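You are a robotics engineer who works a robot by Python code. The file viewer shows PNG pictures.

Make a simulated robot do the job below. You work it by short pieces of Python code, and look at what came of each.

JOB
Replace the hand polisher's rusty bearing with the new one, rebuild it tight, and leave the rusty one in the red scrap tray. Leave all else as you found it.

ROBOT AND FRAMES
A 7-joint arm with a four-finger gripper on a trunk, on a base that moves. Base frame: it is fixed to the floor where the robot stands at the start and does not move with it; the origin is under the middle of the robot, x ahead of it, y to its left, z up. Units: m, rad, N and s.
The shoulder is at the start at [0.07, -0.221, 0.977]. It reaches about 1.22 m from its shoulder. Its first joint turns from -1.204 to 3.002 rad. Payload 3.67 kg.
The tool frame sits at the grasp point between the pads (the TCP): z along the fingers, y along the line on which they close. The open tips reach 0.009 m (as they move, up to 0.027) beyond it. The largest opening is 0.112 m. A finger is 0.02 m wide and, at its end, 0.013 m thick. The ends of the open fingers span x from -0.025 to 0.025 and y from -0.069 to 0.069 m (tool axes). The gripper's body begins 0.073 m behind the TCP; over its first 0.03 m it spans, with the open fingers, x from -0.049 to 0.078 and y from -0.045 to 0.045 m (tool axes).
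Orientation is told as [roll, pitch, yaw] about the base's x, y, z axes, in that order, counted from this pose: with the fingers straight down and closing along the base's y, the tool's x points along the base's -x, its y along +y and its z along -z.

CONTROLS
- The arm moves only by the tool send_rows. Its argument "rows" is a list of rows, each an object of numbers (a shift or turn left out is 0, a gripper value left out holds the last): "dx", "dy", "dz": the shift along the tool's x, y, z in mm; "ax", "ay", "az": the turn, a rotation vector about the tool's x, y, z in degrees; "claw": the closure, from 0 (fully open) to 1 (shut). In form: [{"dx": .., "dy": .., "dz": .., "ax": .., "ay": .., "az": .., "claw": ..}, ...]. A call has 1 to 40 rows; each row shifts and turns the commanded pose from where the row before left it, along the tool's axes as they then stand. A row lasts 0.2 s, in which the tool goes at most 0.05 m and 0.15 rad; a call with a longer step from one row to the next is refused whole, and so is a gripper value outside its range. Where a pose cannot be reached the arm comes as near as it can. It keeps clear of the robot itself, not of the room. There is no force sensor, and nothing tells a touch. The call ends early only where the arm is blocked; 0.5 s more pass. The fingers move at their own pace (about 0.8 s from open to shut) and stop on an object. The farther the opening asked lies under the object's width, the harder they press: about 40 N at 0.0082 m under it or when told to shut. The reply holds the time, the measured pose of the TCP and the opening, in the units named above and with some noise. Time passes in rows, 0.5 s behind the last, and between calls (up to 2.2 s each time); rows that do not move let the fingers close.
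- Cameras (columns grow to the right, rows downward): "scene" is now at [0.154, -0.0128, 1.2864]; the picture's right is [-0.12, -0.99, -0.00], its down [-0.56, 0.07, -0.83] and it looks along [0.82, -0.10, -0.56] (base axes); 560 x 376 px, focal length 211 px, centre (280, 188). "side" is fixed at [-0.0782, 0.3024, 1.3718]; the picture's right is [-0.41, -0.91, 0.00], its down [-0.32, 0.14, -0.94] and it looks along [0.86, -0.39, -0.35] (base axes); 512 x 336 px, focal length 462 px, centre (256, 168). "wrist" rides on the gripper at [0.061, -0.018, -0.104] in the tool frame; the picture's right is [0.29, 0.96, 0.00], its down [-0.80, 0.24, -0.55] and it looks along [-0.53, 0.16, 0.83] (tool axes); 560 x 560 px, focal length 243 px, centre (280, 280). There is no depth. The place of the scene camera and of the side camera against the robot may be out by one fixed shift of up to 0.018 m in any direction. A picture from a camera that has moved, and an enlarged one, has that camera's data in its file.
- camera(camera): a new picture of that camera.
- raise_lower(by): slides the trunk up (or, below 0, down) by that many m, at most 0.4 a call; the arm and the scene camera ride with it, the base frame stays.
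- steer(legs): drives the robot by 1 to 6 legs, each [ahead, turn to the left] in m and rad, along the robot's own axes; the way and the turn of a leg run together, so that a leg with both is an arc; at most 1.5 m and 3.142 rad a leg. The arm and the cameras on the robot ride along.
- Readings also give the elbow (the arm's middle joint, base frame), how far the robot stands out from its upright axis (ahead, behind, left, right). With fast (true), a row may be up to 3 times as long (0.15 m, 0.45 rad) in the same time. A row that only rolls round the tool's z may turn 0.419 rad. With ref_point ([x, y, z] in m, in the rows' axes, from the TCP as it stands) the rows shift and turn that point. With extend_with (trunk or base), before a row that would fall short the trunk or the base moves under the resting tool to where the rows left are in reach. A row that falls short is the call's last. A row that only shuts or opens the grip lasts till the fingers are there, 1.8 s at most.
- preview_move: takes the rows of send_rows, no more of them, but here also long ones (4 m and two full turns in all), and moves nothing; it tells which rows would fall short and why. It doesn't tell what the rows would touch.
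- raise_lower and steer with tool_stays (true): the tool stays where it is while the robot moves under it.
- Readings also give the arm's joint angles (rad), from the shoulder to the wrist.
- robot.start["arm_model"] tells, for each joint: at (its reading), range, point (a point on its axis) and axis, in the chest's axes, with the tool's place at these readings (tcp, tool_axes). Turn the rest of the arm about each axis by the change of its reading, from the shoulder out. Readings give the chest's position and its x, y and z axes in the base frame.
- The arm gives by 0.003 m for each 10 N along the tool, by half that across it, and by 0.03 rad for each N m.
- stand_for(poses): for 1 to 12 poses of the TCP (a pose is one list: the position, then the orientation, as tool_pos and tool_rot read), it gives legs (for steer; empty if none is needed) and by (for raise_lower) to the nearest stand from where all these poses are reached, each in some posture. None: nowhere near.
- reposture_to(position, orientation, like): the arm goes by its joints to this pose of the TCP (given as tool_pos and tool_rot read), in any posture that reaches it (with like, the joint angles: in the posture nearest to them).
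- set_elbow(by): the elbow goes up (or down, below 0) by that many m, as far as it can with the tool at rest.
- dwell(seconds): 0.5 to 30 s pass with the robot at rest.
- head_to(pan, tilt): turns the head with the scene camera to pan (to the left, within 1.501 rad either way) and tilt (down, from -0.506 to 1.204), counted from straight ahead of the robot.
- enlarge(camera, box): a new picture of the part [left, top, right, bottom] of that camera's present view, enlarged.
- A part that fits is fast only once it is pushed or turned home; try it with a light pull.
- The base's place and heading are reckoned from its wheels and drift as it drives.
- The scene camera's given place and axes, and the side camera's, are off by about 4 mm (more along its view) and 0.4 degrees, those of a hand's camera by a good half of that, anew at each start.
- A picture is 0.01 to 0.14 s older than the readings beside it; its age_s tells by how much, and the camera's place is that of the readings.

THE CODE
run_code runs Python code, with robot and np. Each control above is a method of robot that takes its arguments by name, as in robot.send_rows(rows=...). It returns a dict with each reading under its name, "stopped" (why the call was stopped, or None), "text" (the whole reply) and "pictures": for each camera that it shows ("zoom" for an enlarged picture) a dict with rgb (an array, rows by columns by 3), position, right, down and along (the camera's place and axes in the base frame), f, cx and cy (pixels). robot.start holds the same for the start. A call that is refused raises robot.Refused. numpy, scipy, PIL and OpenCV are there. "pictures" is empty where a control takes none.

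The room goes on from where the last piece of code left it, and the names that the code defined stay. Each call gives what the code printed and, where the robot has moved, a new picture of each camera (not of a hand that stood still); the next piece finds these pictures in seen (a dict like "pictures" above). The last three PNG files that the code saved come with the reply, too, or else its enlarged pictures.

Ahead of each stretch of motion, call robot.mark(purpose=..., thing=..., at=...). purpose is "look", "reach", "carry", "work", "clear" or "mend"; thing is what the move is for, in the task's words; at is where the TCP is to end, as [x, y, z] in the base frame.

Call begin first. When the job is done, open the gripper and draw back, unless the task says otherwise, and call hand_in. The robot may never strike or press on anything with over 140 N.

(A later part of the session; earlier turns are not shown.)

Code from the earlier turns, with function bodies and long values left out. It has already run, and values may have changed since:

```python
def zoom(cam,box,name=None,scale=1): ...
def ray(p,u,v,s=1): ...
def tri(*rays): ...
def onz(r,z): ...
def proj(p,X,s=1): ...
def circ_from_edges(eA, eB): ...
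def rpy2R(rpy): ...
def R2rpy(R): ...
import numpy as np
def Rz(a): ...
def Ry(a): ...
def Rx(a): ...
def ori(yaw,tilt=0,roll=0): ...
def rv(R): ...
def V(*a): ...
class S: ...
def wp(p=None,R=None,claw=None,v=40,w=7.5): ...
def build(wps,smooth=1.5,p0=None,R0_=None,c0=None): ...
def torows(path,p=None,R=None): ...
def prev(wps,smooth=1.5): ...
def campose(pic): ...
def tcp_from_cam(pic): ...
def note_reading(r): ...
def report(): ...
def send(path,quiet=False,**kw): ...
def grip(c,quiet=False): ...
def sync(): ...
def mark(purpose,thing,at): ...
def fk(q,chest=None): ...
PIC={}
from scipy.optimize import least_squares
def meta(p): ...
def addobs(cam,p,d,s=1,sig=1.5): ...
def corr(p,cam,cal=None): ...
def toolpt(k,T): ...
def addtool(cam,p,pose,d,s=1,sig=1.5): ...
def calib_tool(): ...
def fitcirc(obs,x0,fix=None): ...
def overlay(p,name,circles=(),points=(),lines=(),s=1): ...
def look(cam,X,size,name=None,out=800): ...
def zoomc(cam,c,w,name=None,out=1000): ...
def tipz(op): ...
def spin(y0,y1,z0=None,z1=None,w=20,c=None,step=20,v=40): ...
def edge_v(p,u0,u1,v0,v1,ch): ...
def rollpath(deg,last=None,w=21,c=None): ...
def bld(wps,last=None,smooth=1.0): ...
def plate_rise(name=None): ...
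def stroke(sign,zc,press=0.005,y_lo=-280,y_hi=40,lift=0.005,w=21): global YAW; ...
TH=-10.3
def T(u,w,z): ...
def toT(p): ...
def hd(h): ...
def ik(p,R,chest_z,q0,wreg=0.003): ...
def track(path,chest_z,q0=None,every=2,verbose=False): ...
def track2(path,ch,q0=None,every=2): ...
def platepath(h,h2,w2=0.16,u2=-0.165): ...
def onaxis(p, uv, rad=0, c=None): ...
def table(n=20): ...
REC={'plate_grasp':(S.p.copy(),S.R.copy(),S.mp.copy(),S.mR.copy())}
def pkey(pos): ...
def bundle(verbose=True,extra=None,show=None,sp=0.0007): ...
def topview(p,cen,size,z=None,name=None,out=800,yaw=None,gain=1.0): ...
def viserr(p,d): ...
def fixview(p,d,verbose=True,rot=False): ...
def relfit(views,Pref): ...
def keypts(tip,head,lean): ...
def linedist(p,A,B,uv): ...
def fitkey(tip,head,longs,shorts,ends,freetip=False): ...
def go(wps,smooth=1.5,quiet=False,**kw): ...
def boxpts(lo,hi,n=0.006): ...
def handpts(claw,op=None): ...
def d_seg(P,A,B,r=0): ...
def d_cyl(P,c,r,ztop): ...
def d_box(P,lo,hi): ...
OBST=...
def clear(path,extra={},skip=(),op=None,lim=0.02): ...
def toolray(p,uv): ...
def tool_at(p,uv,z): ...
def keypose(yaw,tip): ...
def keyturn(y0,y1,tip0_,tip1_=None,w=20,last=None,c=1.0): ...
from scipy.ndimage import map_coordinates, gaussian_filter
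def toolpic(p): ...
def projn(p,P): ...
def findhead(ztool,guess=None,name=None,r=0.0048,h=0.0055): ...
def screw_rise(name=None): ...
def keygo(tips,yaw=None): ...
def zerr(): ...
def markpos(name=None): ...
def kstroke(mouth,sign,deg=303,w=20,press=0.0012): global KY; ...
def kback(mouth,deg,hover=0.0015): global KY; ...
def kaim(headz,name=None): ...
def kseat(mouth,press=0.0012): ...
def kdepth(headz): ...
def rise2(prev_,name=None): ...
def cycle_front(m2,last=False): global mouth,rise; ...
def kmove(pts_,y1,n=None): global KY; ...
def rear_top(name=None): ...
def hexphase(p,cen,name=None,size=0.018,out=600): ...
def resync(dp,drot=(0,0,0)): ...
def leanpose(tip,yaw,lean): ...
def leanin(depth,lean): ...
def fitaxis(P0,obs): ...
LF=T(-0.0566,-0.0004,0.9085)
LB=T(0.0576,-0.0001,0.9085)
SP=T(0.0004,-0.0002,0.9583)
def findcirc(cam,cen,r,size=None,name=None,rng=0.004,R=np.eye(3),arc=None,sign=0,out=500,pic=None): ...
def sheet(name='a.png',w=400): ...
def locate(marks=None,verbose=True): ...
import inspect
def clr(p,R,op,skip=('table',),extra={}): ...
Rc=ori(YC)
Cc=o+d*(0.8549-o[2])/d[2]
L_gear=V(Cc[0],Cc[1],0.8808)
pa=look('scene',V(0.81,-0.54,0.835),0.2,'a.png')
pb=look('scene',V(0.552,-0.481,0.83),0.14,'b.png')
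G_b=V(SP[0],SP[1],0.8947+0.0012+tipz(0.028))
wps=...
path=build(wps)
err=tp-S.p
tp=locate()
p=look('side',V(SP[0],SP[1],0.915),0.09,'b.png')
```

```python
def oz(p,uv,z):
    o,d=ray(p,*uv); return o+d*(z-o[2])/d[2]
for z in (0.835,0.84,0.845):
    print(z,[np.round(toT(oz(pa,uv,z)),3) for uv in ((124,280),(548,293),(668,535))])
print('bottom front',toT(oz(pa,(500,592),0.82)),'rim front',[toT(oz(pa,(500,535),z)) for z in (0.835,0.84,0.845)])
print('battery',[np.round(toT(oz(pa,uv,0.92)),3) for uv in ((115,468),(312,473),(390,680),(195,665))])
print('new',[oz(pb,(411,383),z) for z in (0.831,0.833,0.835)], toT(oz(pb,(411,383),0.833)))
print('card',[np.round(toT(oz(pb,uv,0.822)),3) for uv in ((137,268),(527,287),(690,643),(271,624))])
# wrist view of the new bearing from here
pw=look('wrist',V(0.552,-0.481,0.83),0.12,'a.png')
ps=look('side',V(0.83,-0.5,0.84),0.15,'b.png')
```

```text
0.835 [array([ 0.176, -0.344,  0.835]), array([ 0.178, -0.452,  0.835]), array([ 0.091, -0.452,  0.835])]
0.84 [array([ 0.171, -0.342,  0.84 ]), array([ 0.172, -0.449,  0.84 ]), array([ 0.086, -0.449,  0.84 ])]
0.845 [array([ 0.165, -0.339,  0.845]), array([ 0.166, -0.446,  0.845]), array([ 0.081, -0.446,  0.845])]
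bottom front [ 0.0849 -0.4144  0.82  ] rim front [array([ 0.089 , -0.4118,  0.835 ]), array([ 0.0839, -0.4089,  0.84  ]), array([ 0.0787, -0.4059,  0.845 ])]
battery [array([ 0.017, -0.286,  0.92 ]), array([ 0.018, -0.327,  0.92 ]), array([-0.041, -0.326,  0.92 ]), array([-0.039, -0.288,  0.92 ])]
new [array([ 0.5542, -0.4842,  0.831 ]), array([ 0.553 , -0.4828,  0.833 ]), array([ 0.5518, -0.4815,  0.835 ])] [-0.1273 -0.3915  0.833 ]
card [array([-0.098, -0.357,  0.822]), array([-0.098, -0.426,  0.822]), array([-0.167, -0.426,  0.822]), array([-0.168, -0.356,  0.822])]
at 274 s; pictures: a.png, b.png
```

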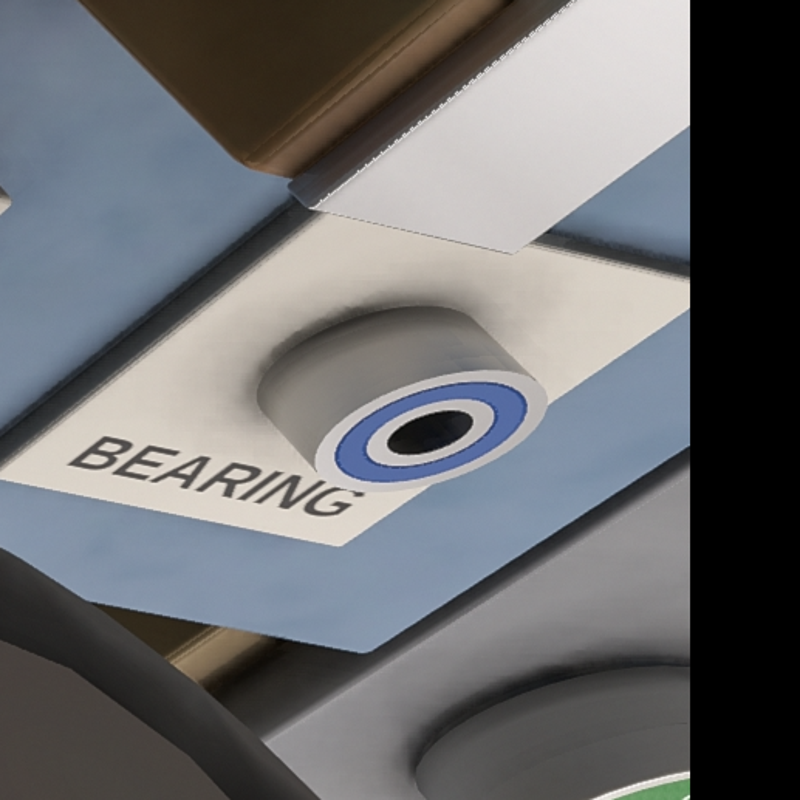

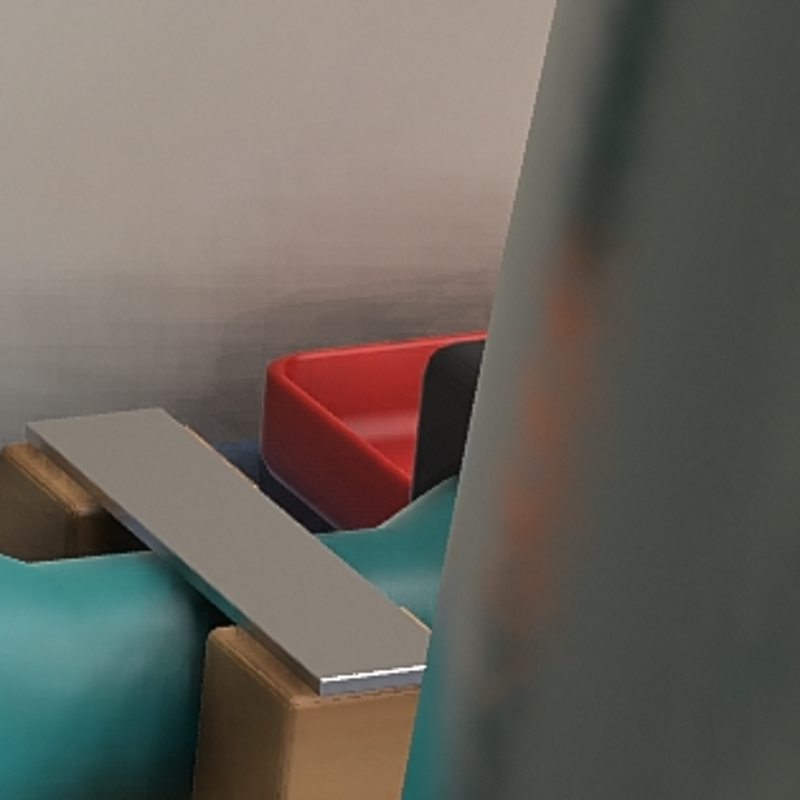

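```python
def tray_d(P):
    lo=V(0.084,-0.45,0.8);hi=V(0.173,-0.34,0.841);t=0.004
    return np.minimum.reduce([d_box(P,lo,V(lo[0]+t,hi[1],hi[2])),d_box(P,V(hi[0]-t,lo[1],0.8),hi),d_box(P,lo,V(hi[0],lo[1]+t,hi[2])),d_box(P,V(lo[0],hi[1]-t,0.8),hi)])
print(tray_d(np.array([T(0.128,-0.395,0.83),T(0.1,-0.395,0.83)])))
OBST['tray']=tray_d
res=[]
for u in np.arange(0.112,0.135,0.003):
    for yw in (-280,-100,-80,-60,-45,-30,-10):
        d,k=clr(T(u,-0.395,0.852),ori(yw),0.038); res.append((round(d*1000,1),round(float(u),3),round(yw),k))
res.sort(reverse=True); print(res[:20])
```

```text
[0.04  0.012]
[(12.7, 0.127, -10, 'wall'), (10.8, 0.124, -10, 'tray'), (9.7, 0.13, -10, 'wall'), (7.8, 0.121, -10, 'tray'), (6.9, 0.13, -100, 'tray'), (6.9, 0.13, -280, 'tray'), (6.9, 0.127, -100, 'tray'), (6.9, 0.127, -280, 'tray'), (6.7, 0.133, -10, 'wall'), (4.8, 0.118, -10, 'tray'), (3.9, 0.133, -100, 'tray'), (3.9, 0.133, -280, 'tray'), (3.9, 0.124, -100, 'tray'), (3.9, 0.124, -280, 'tray'), (1.8, 0.115, -10, 'tray'), (1.7, 0.124, -30, 'tray'), (0.9, 0.121, -100, 'tray'), (0.9, 0.121, -280, 'tray'), (-0.5, 0.112, -100, 'tray'), (-0.5, 0.112, -280, 'tray')]
at 274 s; pictures: none, as the robot has not moved
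```

```python
L_ru=T(0.1255,-0.395,0.823+0.0283+0.001); Rt=ori(TH)
p0=S.p.copy()
wps=[wp(V(p0[0],p0[1],0.995),Rc,v=18),wp(V(p0[0],p0[1],1.01),Rc,v=18),wp(T(0.04,-0.2,1.01),ori(-100)),wp(T(0.105,-0.39,0.96),Rt),wp(L_ru+V(0,0,0.03),Rt,v=30)]
path=build(wps,1.2); clear(path,op=0.028,lim=0.03); print(prev(wps))
ch=np.array(S.last['chest position'])
qs,e,el=track2(path,ch,S.q); print(np.round(qs[::3],2)); print(np.round(el[::3],3)); print(np.max(e))
```

```text
clearance mm {'wall': (14.5, 32), 'head': (16.5, 0), 'spindle': (8.4, 0), 'lugs': (19.3, 0), 'tray': (19.4, 32)} of 33
(33, 'every row is in reach')
[[ 1.76  0.62  1.17  1.71  1.69  1.26  1.22]
 [ 1.83  0.69  1.21  1.73  1.74  1.35  0.9 ]
 [ 1.82  0.84  1.22  1.73  1.71  1.39  0.01]
 [ 1.81  0.96  1.23  1.69  1.69  1.41 -0.92]
 [ 1.77  1.03  1.23  1.57  1.67  1.4  -1.86]
 [ 1.68  1.04  1.22  1.41  1.67  1.33 -2.61]]
[[ 0.485 -0.496  1.304]
 [ 0.46  -0.525  1.33 ]
 [ 0.412 -0.585  1.314]
 [ 0.368 -0.627  1.298]
 [ 0.341 -0.65   1.279]
 [ 0.34  -0.652  1.253]]
1.4136071829042807e-05
at 274 s; pictures: scene, wrist, side
```

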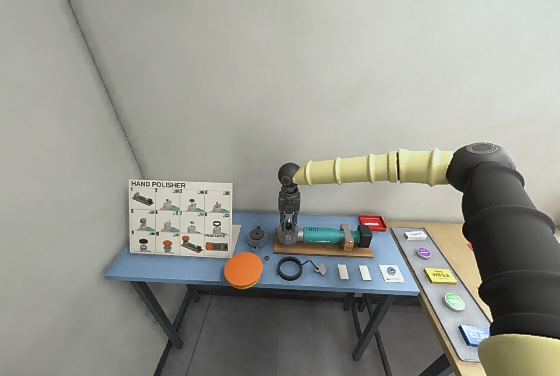

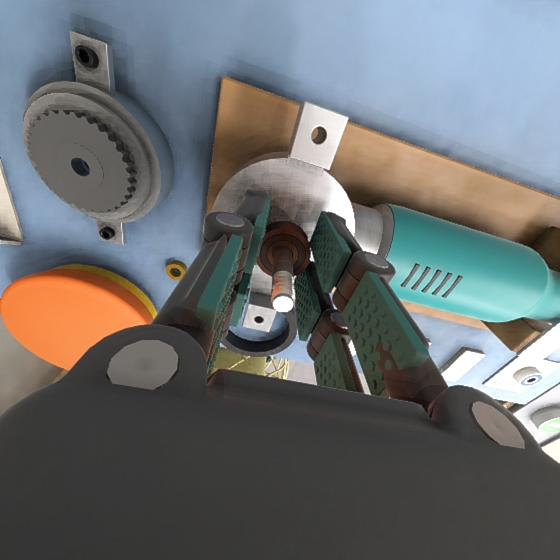

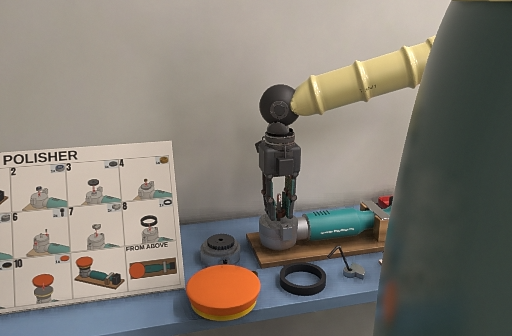

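```python
mark('carry','rusty bearing',L_ru)
go(wps,1.2)
pw=look('wrist',T(0.128,-0.395,0.83),0.16,'a.png'); p2=look('scene',T(0.128,-0.395,0.87),0.2,'b.png')
```

```text
t 281.7 stopped None | meas [ 0.7998 -0.5326  0.88  ] rpy [  0.3   -0.17 -10.7 ] | meas-cmd mm [-1.32 -1.06 -2.25] deg [ 0.26 -0.22 -0.4 ] | open 0.0277 
   q [ 1.618  1.016  1.225  1.36   1.663  1.271 -2.63 ] elbow [0.3537, -0.6457, 1.2415] chest z 1.2356 base [-0.023, 0.0029, -0.001]
at 282 s; pictures: scene, wrist, side, a.png, b.png
```

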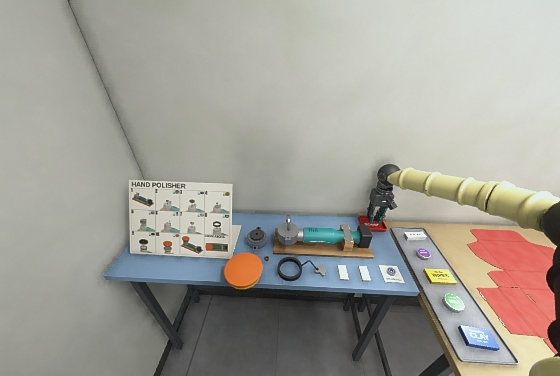

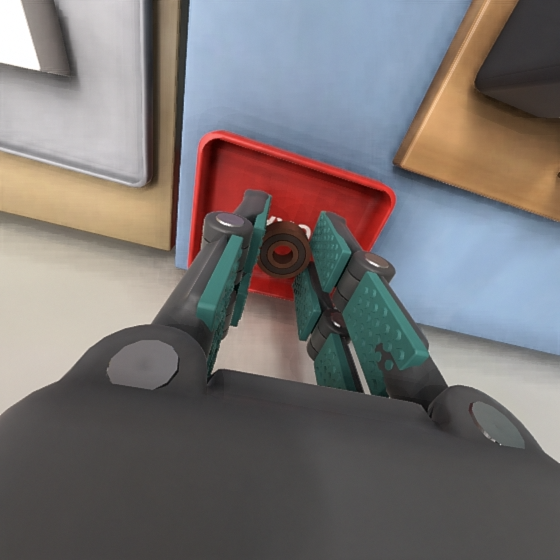

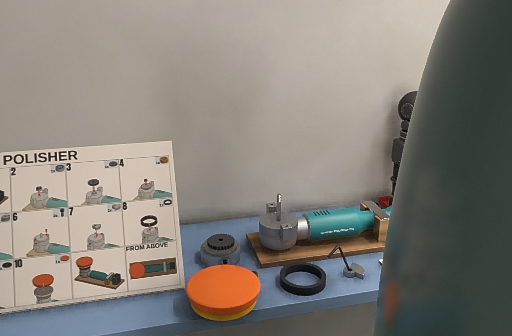

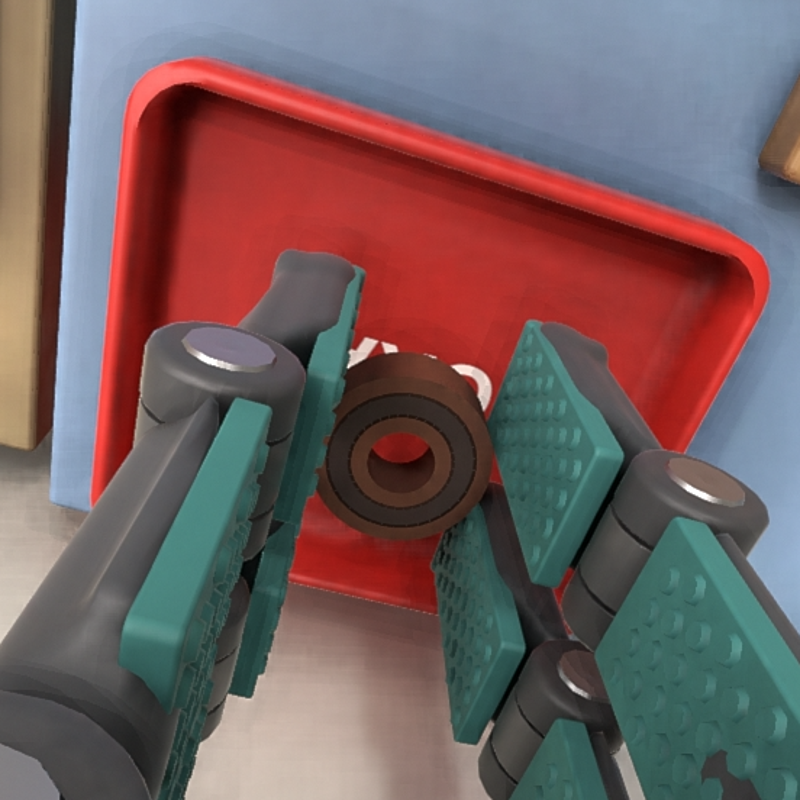

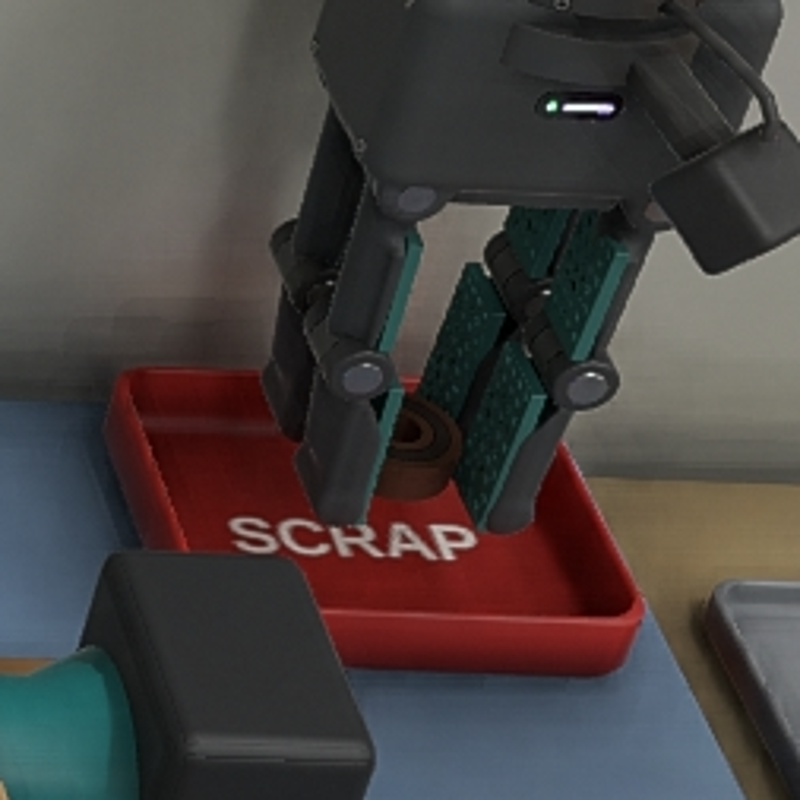

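```python
print([np.round(toT(oz(pw,uv,0.84)),4) for uv in ((190,58),(735,232),(120,130),(768,290),(380,603))])
Y,e=tri(ray(pw,492,392),ray(p2,232,535)); print('S letter',toT(Y),e)
go([wp(L_ru+V(0,0,0.006),v=20),wp(L_ru+V(0,0,0.0005),v=6)],smooth=0.7)
pw=look('wrist',T(0.128,-0.395,0.83),0.12,'a.png'); p2=look('scene',T(0.128,-0.395,0.84),0.14,'b.png')
```

```text
[array([ 0.0805, -0.4416,  0.84  ]), array([ 0.0799, -0.3514,  0.84  ]), array([ 0.093 , -0.4507,  0.84  ]), array([ 0.0868, -0.3411,  0.84  ]), array([ 0.1711, -0.3869,  0.84  ])]
S letter [ 0.131  -0.3705  0.8145] [0.004869648308429935, 0.004869648308429717]
t 282.6 stopped None | meas [ 0.7999 -0.5323  0.8512] rpy [  0.41  -0.19 -10.62] | meas-cmd mm [-1.25 -0.77 -1.59] deg [ 0.37 -0.26 -0.32] | open 0.0277 
   q [ 1.587  1.005  1.213  1.344  1.662  1.23  -2.634] elbow [0.357, -0.6421, 1.2277] chest z 1.2356 base [-0.023, 0.0029, -0.001]
at 283 s; pictures: scene, wrist, side, a.png, b.png
```

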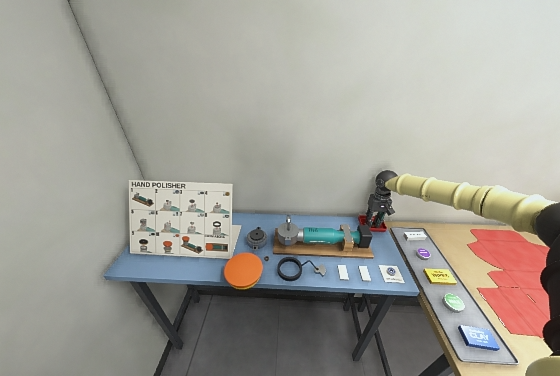

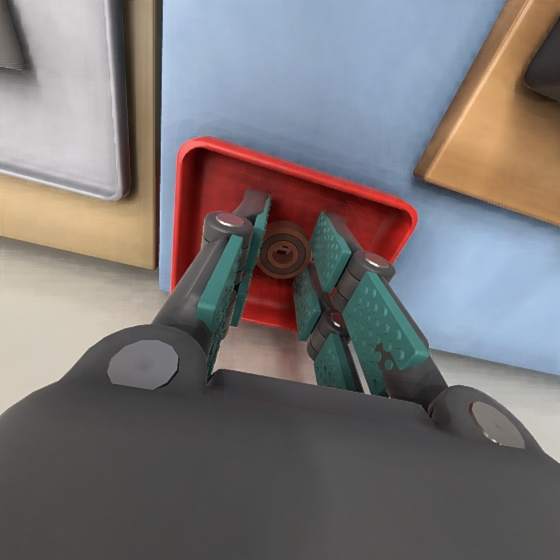

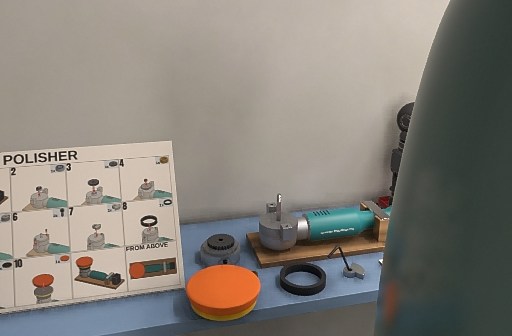

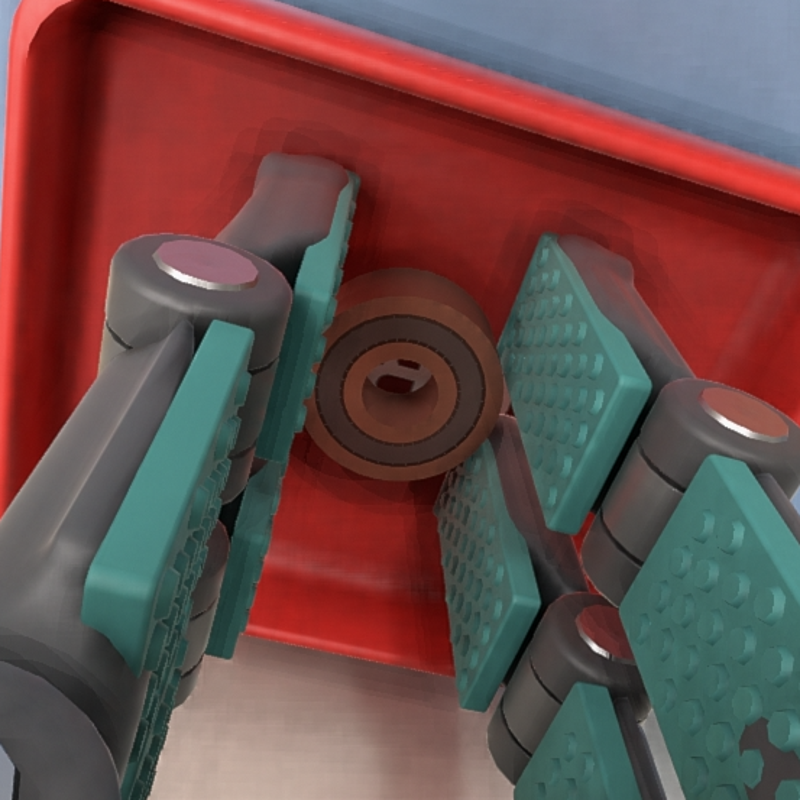

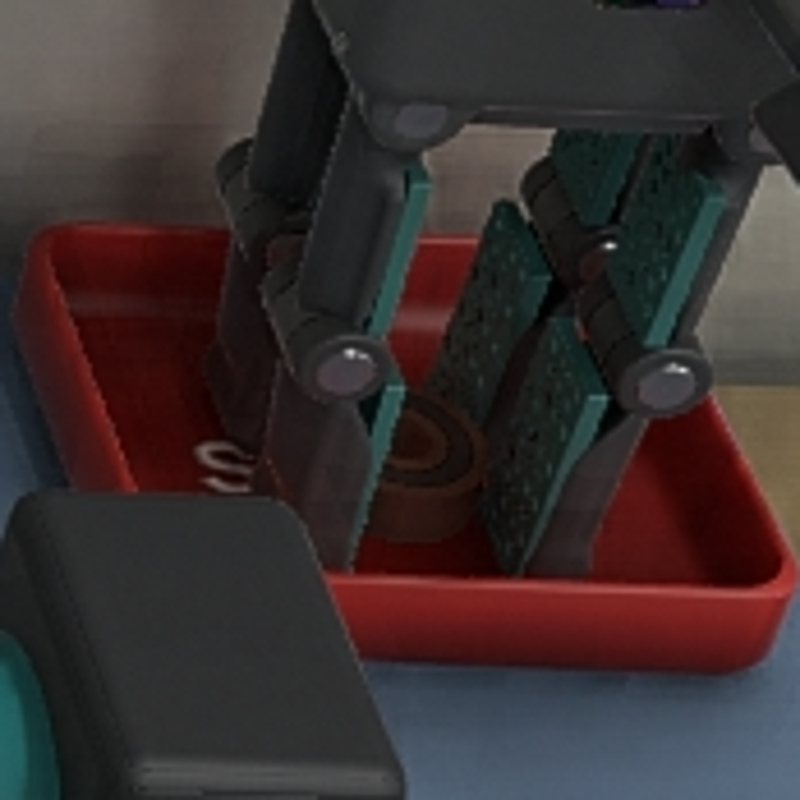

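```python
mark('clear','rusty bearing',L_ru+V(0,0,0.08))
grip(0.62,quiet=True); print(S.open)
pw=look('wrist',T(0.128,-0.395,0.83),0.12,'b.png')
NB=V(0.553,-0.4828,0.833); Rn=ori(-100)
G_n=V(NB[0],NB[1],0.823+0.0015+tipz(0.028))
wps=[wp(L_ru+V(0,0,0.045),Rt,0.62),wp(T(0.09,-0.395,0.94),Rt,0.6),wp(V(NB[0],NB[1],0.92),Rn,0.56),wp(G_n+V(0,0,0.02),Rn,0.56,v=25)]
path=build(wps); m=clear(path,lim=0.03); n_,txt=prev(wps); print(n_,txt)
if m>0.003 and 'every row' in txt:
    mark('reach','new bearing',G_n); go(wps)
    S.dbg=[]
    p,uv,sc,dk=findcirc('wrist',NB,0.015,rng=0.005,name='a.png'); print(uv,sc,dk)
    p2,uv2,sc2,dk2=findcirc('scene',NB,0.015,rng=0.005,name='c.png',pic=PIC['new_scene']); print(uv2,sc2,dk2)
```

```text
0.0424
clearance mm {'table': (13.4, 0), 'wall': (14.5, 0), 'board': (29.1, 17), 'battery': (9.4, 8), 'tray': (12.5, 0)} of 18
18 every row is in reach
t 287.2 stopped None | meas [ 0.5496 -0.4843  0.8691] rpy [   0.01   -0.06 -100.34] | meas-cmd mm [-3.44 -1.48 -1.81] deg [-0.06 -0.   -0.34] | open 0.0489 
   q [ 1.747  1.408  1.077  2.044  1.445  1.276 -0.745] elbow [0.1628, -0.7302, 1.2348] chest z 1.233 base [-0.023, 0.0029, -0.001]
[223.2198 245.3764] 0.24591010632454122 0.00012008006274863942
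[411.5533 383.7106] 0.16840234579468388 0.0
at 287 s; pictures: scene, wrist, side, b.png, a.png, c.png
```

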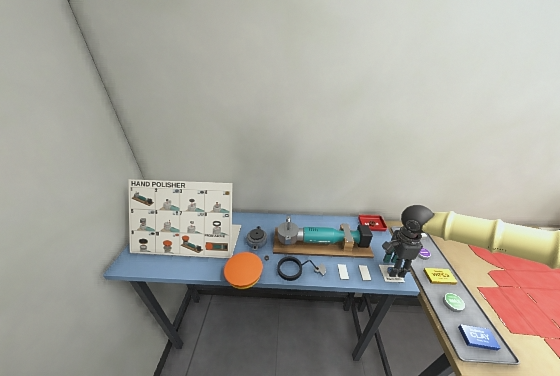

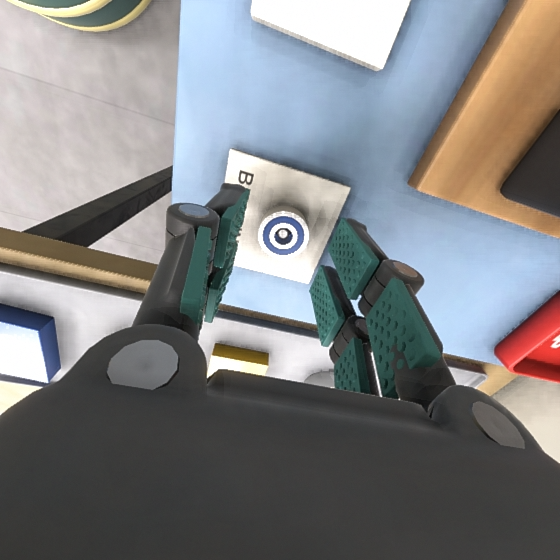

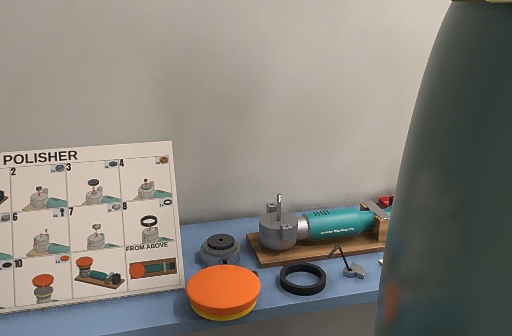

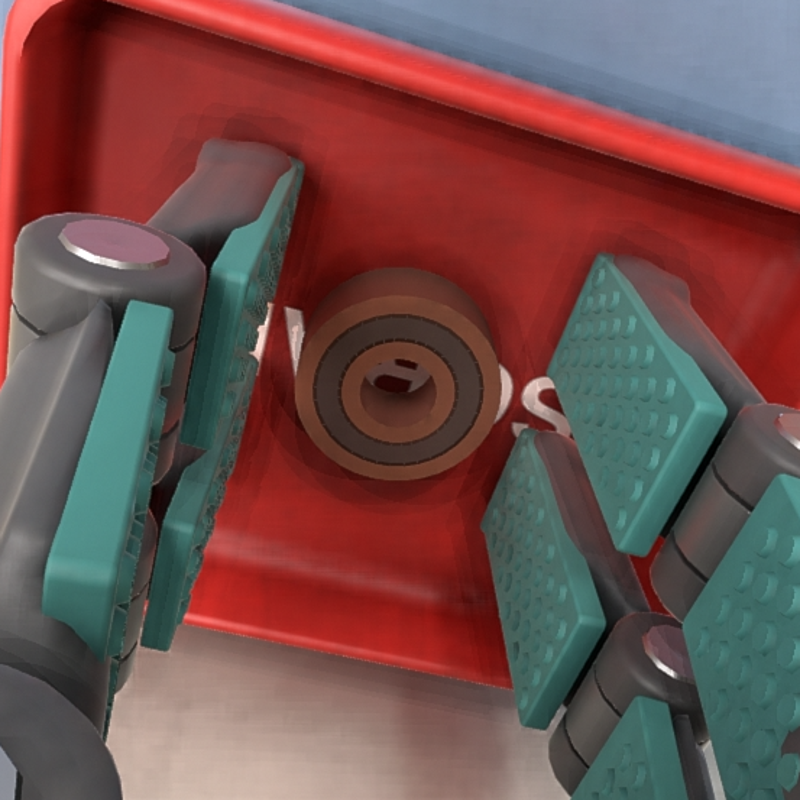

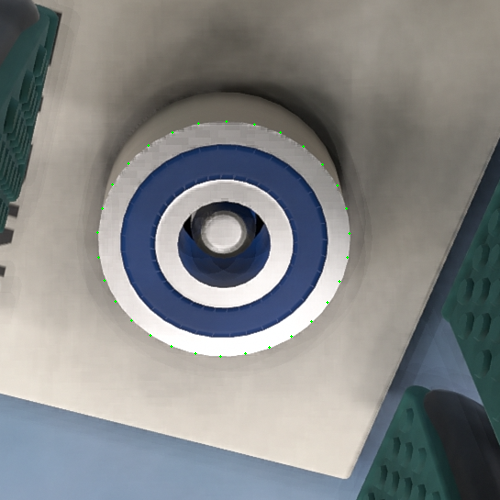

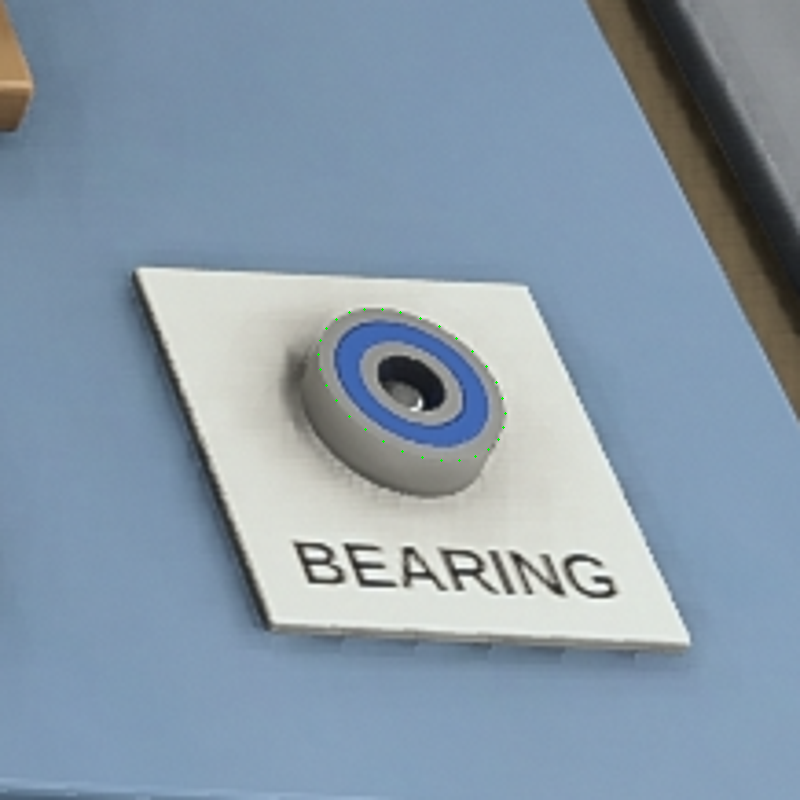

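```python
Y,e=tri(ray(p,*uv),ray(p2,*uv2)); print(Y,e, 'in tool',S.mR.T@(Y-S.mp))
def circfit(p,cen,r,rng=0.002,name=None,R=np.eye(3),n=120,band=0.0007):
    "edge points round a circle, then centre pixel and radius by least squares (depth of cen)"
    im=np.asarray(p['rgb']).astype(float); G=[np.log(gaussian_filter(im[...,k],1.0)+15) for k in range(3)]
    th=np.linspace(0,2*np.pi,n,endpoint=False); C=np.stack([np.cos(th),np.sin(th),0*th],1)@R.T
    rr=np.linspace(r-band,r+band,41); best=[];st=[]
    for c_ in C:
        U_=projn(p,cen+rr[:,None]*c_)
        v=np.array([map_coordinates(g,[U_[:,1]-.5,U_[:,0]-.5],order=1,mode='nearest') for g in G])
        gr=np.abs(v[:,4:]-v[:,:-4]).sum(0); i=np.argmax(gr); best.append(rr[i+2]); st.append(gr[i])
    best=np.array(best);st=np.array(st); w=np.clip(st/np.median(st),0,1.5)*(st>0.08)
    A=np.stack([np.cos(th),np.sin(th),np.ones(n)],1)
    s=least_squares(lambda x:(A@x-best)*w/0.00005,[0,0,r],loss='cauchy',x_scale=0.001)
    c2=cen+R@V(s.x[0],s.x[1],0)
    if name: overlay(p,name,circles=[(c2[0],c2[1],c2[2],s.x[2])],points=[c2])
    return c2,s.x[2],float(np.mean(np.abs(A@s.x-best)<0.0001))
Y0=oz(p,uv,0.833)
pn=look('wrist',Y0,0.045)
for r in (0.015,0.0123,0.0083,0.0055): print(r,circfit(pn,Y0,r))
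pr=PIC['rusty_on']
Yr=oz(pr,(390,388),0.905); print(Yr)
for r in (0.015,0.0123,0.0083): print(r,circfit(pr,Yr,r))
print(S.mp,S.p)
```

```text
[ 0.5496 -0.4798  0.8384] [0.0005339762852728229, 0.0005339762852728531] in tool [ 0.0044 -0.0008  0.0308]
0.015 (array([ 0.5498, -0.4827,  0.833 ]), np.float64(0.015065232694448068), 0.9)
0.0123 (array([ 0.5498, -0.4827,  0.833 ]), np.float64(0.012373964677922338), 1.0)
0.0083 (array([ 0.5498, -0.4827,  0.833 ]), np.float64(0.008294403345429212), 1.0)
0.0055 (array([ 0.5498, -0.4827,  0.833 ]), np.float64(0.005517394710085108), 0.9666666666666667)
[ 0.7496 -0.1198  0.905 ]
0.015 (array([ 0.7484, -0.1199,  0.905 ]), np.float64(0.014974174788188754), 0.36666666666666664)
0.0123 (array([ 0.7487, -0.1199,  0.905 ]), np.float64(0.012199331136970942), 0.35833333333333334)
0.0083 (array([ 0.7488, -0.1199,  0.905 ]), np.float64(0.008369696550163936), 0.45)
[ 0.5496 -0.4843  0.8691] [ 0.553  -0.4828  0.871 ]
at 287 s; pictures: 774_zoom.png
```

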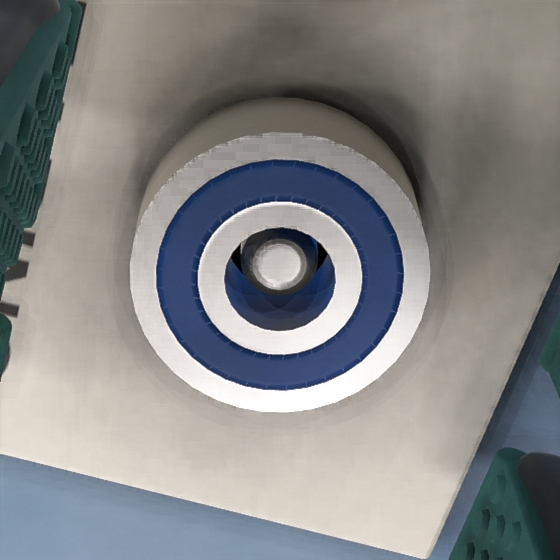

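```python
go([wp(S.p+V(0.0002,0.0019,-0.0172),claw=0.64,v=15)],smooth=0.7)
def inhand(r,ztop,guess=(0,0),name=None,size=0.045):
    "centre of a level circle of known radius r, in the tool frame (depth from its size)"
    for it in range(2):
        cen=S.mp+S.mR@V(guess[0],guess[1],ztop); p=look('wrist',cen,size)
        if it==0:
            _,uv,sc,dk=findcirc('wrist',cen,r,rng=0.003,pic=p); cen=oz(p,uv,cen[2])
        c2,r2,q=circfit(p,cen,r,name=name)
        c3=p['position']+(c2-p['position'])*r/r2; t=S.mR.T@(c3-S.mp); guess=t[:2]; ztop=t[2]
    return t,q
t,q=inhand(0.01232,0.018); print('seal centre in tool mm',np.round(t*1000,2),q)
if abs(t[0])<0.0015 and abs(t[1])<0.003 and 0.0165<t[2]<0.021:
    grip(1.0)
    mark('carry','new bearing',V(SP[0],SP[1],0.923))
    go([wp(S.p+V(0,0,0.02),v=10)],smooth=0.7)
    t,q=inhand(0.0083,t[2],t[:2],name='a.png'); print(np.round(t*1000,2),q)
    p2=look('scene',S.mp-V(0,0,0.03),0.12,'b.png')
```

```text
t 288.6 stopped None | meas [ 0.5523 -0.4815  0.8514] rpy [   0.09    0.02 -100.2 ] | meas-cmd mm [-0.92 -0.64 -2.37] deg [ 0.   -0.09 -0.2 ] | open 0.0406 
   q [ 1.726  1.393  1.059  2.033  1.429  1.239 -0.737] elbow [0.17, -0.7288, 1.2354] chest z 1.233 base [-0.023, 0.0029, -0.001]
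seal centre in tool mm [-0.45 -0.62 17.18] 1.0
t 289.2 stopped None | meas [ 0.5522 -0.4814  0.8517] rpy [   0.02    0.03 -100.22] | meas-cmd mm [-0.96 -0.49 -2.01] deg [ 0.03 -0.02 -0.22] | open 0.0272 
   q [ 1.726  1.393  1.059  2.032  1.433  1.239 -0.738] elbow [0.1729, -0.7282, 1.2344] chest z 1.233 base [-0.023, 0.0029, -0.001]
t 290.2 stopped None | meas [ 0.551  -0.4821  0.8711] rpy [  -0.03   -0.03 -100.23] | meas-cmd mm [-2.17 -1.19 -2.66] deg [-0.02  0.03 -0.23] | open 0.0272 
   q [ 1.756  1.405  1.07   2.046  1.449  1.274 -0.742] elbow [0.1656, -0.731, 1.2373] chest z 1.233 base [-0.023, 0.0029, -0.001]
[-0.51  0.18 18.12] 1.0
at 290 s; pictures: scene, wrist, side, a.png, b.png
```

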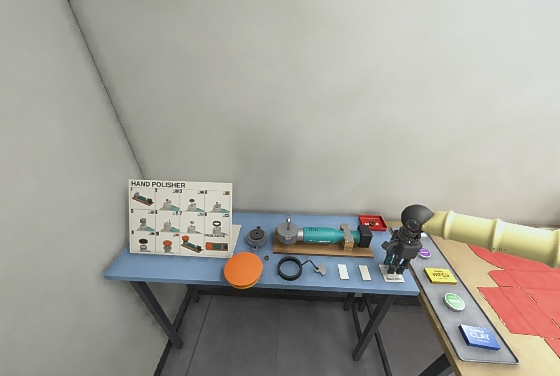

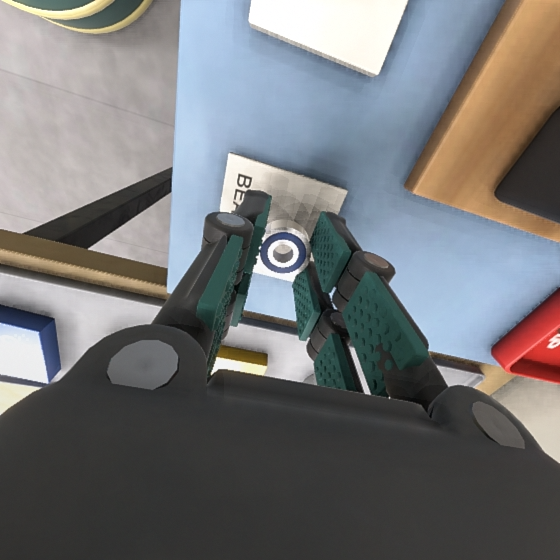

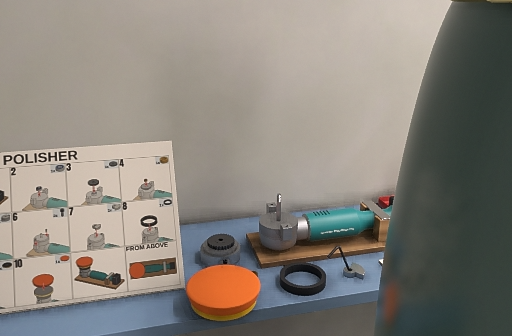

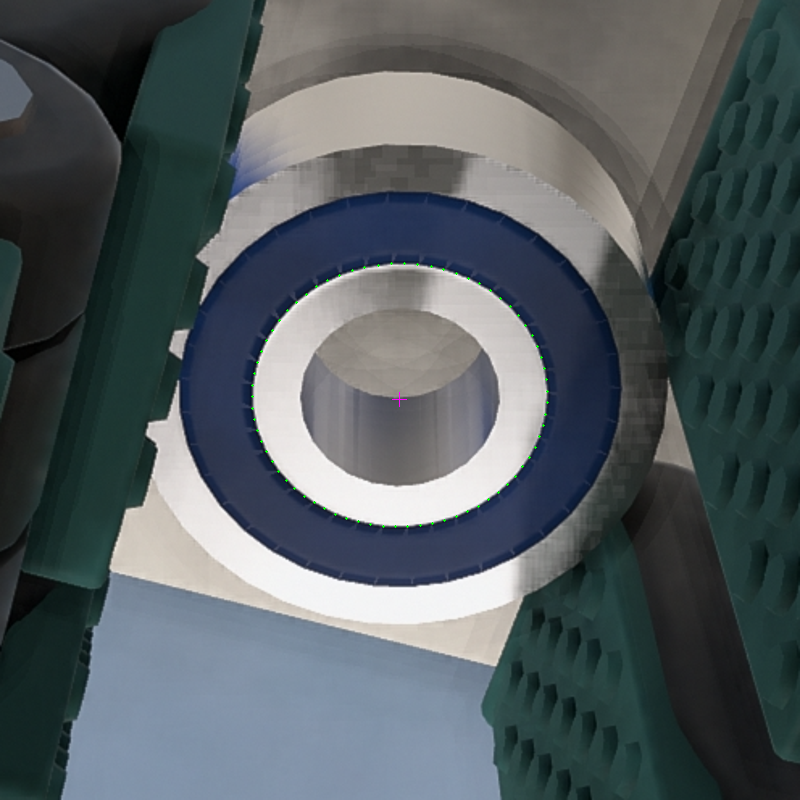

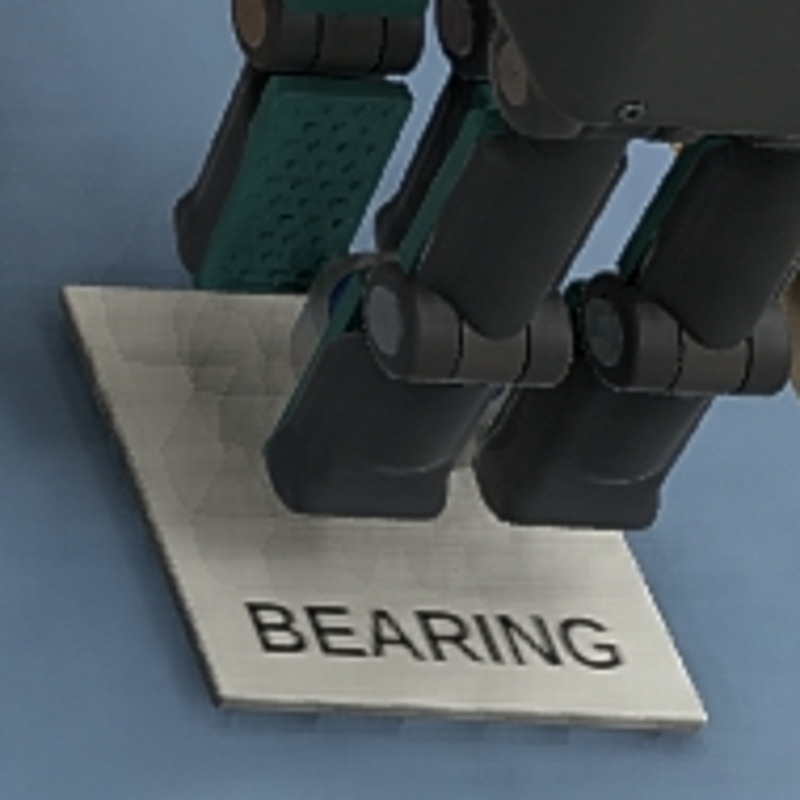

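```python
tB=t.copy()
Hb=V(SP[0],SP[1],0.9583+0.0283+0.004)
wps=[wp(S.p+V(0.01,0.02,0.08),ori(-115)),wp(T(-0.01,-0.03,1.008),Rc),wp(Hb+V(0,0,0.008),Rc,v=25),wp(Hb,Rc,v=10)]
path=build(wps); m=clear(path,op=0.027,lim=0.03); n_,txt=prev(wps); print(n_,txt)
if m>0.003 and 'every row' in txt:
    go(wps)
    S.dbg=[]
    tp=locate([(LF,0.0031),(LB,0.0031)]); sheet('a.png')
    t,q=inhand(0.0083,tB[2],tB[:2],name='b.png'); print(np.round(t*1000,2),q)
    ps=look('side',V(SP[0],SP[1],0.962),0.06,'c.png')
```

```text
clearance mm {'spindle': (10.7, 15)} of 16
16 every row is in reach
t 293.8 stopped None | meas [ 0.7473 -0.1211  0.9889] rpy [  0.1   -0.18 169.39] | meas-cmd mm [-1.37 -0.38 -1.7 ] deg [-0.06  0.19 -0.31] | open 0.0272 
   q [1.735 0.654 1.299 1.721 1.679 1.384 1.223] elbow [0.4784, -0.5075, 1.2988] chest z 1.2372 base [-0.023, 0.0029, -0.001]
scores [(np.float64(0.18), np.float64(-0.13)), (np.float64(0.21), np.float64(0.13))] res mm [ 0.28  0.08 -0.27 -0.08] true-cmd [-0.9  -0.48  0.37]
[-0.58  0.24 18.34] 1.0
at 294 s; pictures: scene, wrist, side, a.png, b.png, c.png
```

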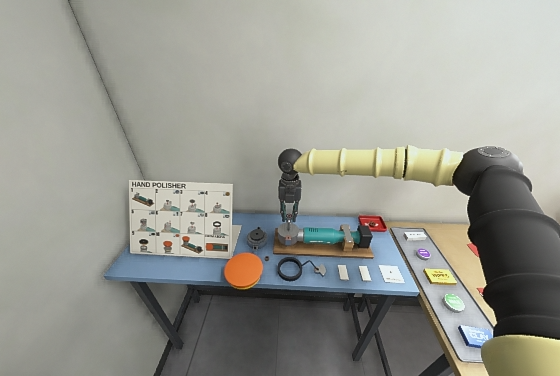

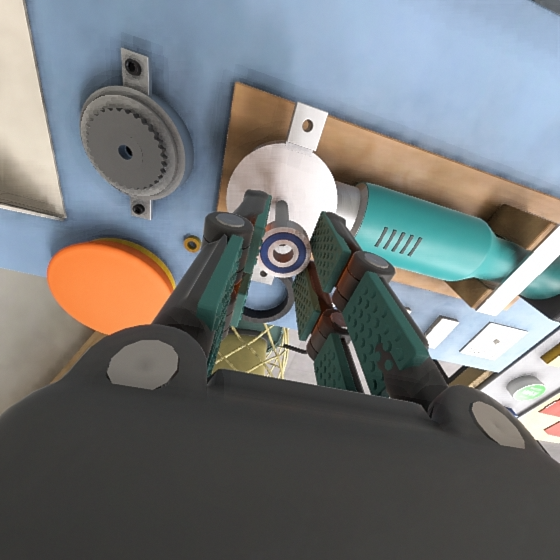

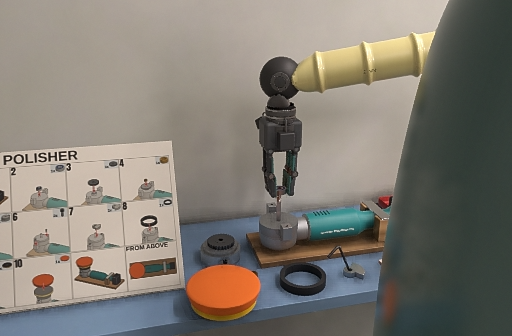

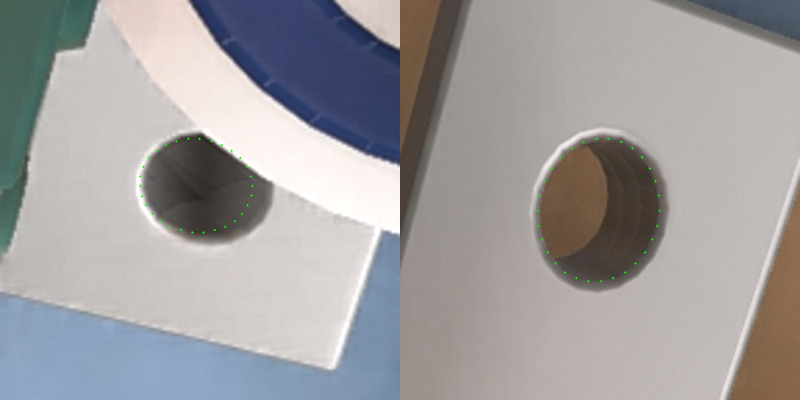

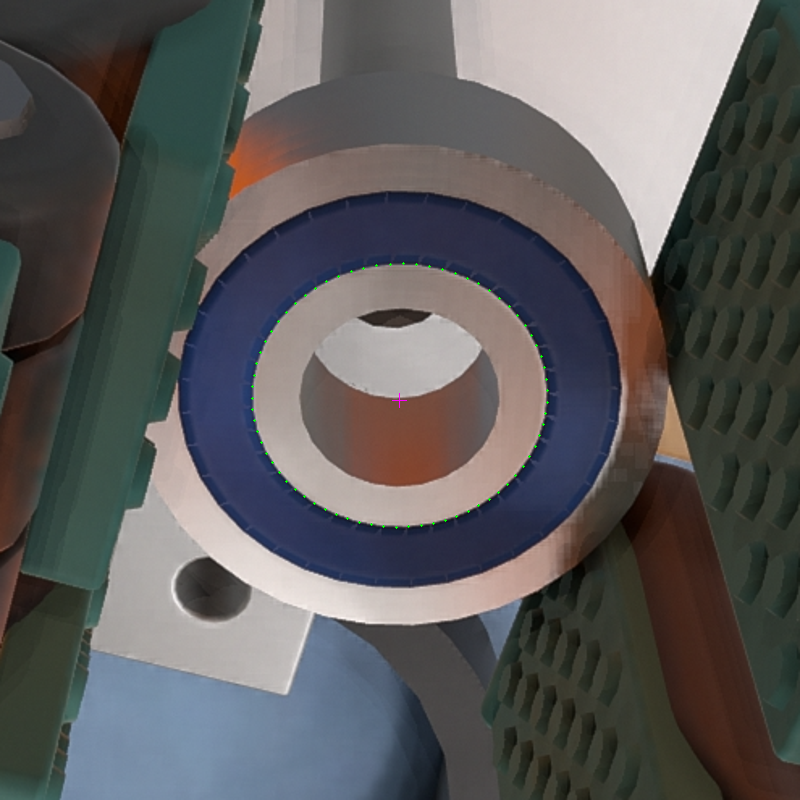

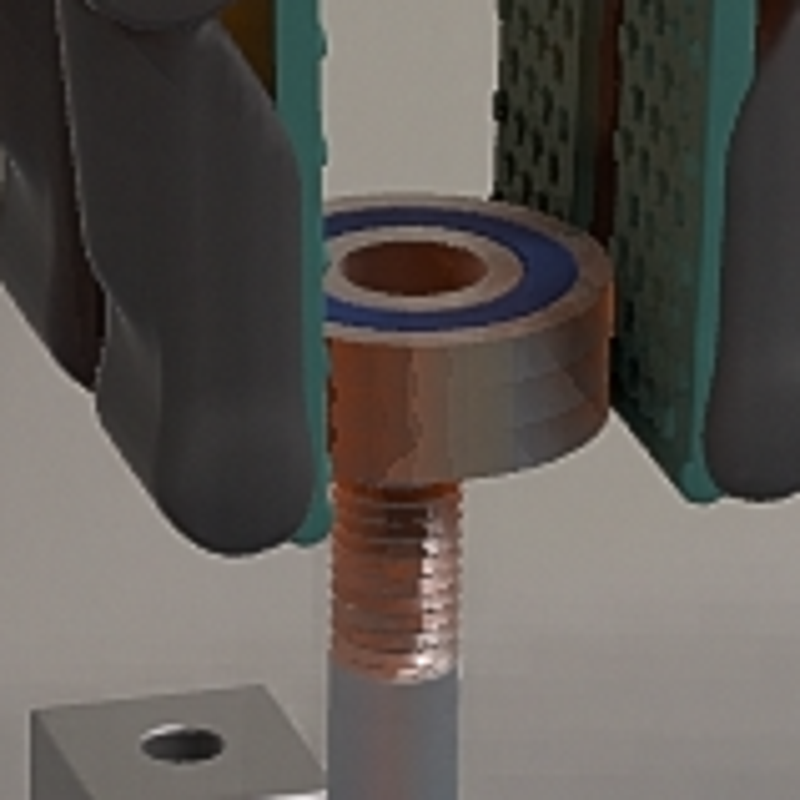

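```python
def side_axis(ps):
    "where the spindle's smooth part really is in this side picture: pixel offset from the model"
    im=np.asarray(ps['rgb']).astype(float); out=[]
    for z in np.linspace(0.925,0.94,8):
        c_=V(SP[0],SP[1],z); rr=np.linspace(-0.008,0.008,321); ex=np.cross(c_-ps['position'],V(0,0,1)); ex/=np.linalg.norm(ex)
        U_=projn(ps,c_+rr[:,None]*ex)
        if U_[:,1].max()>im.shape[0]-2: continue
        v=np.array([map_coordinates(gaussian_filter(im[...,k],2),[U_[:,1]-.5,U_[:,0]-.5],order=1) for k in range(3)])
        g=np.abs(v[:,6:]-v[:,:-6]).sum(0); r_=rr[3:-3]
        a=r_[np.argmax(g*(np.abs(r_+0.005)<0.001))]; b=r_[np.argmax(g*(np.abs(r_-0.005)<0.001))]; out.append(((a+b)/2,b-a))
    return np.median(np.array(out),0),ex
print(side_axis(ps))
pw=look('wrist',S.mp+S.mR@t,0.045)
pB,uvB,_,_=findcirc('wrist',LB,0.0031)
def solve_tcp(obs):
    def f(x):
        r=[]
        for p,uv,P_ in obs: r+=list((proj(p,P_-x)-np.array(uv))*((P_-p['position'])@p['along'])/p['f']/0.00015)
        return np.array(r+list(x/0.0012))
    s=least_squares(f,np.zeros(3),x_scale=0.001,loss='soft_l1'); print('res mm',np.round(s.fun[:-3]*0.15,2)); return S.mp+s.x
overlay(pw,'a.png',circles=[(*(SP-(tp-S.mp)),0.004),(*(LF-(tp-S.mp)),0.0033)])
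tp2=solve_tcp([(pB,uvB,LB),(pw,(212,590),LF)])
bore=tp2+S.mR@t; print('true-cmd',np.round((tp2-S.p)*1000,2),'bore - axis',np.round((bore-SP)*1000,2))
b2=oz(ps,(414,268),bore[2]); print('side',np.round((b2-SP)*1000,2), 'lateral',(b2-SP)@side_axis(ps)[1]*1000,(bore-SP)@side_axis(ps)[1]*1000)
```

```text
(array([0.    , 0.0099]), array([-0.4603, -0.8878,  0.    ]))
res mm [-0.01 -0.03  0.    0.03]
true-cmd [-0.89 -0.23  0.19] bore - axis [-1.57 -0.38 14.15]
side [ 0.1  -1.26 14.15] lateral 1.0766623907963462 1.059809426582389
at 294 s; pictures: a.png
```

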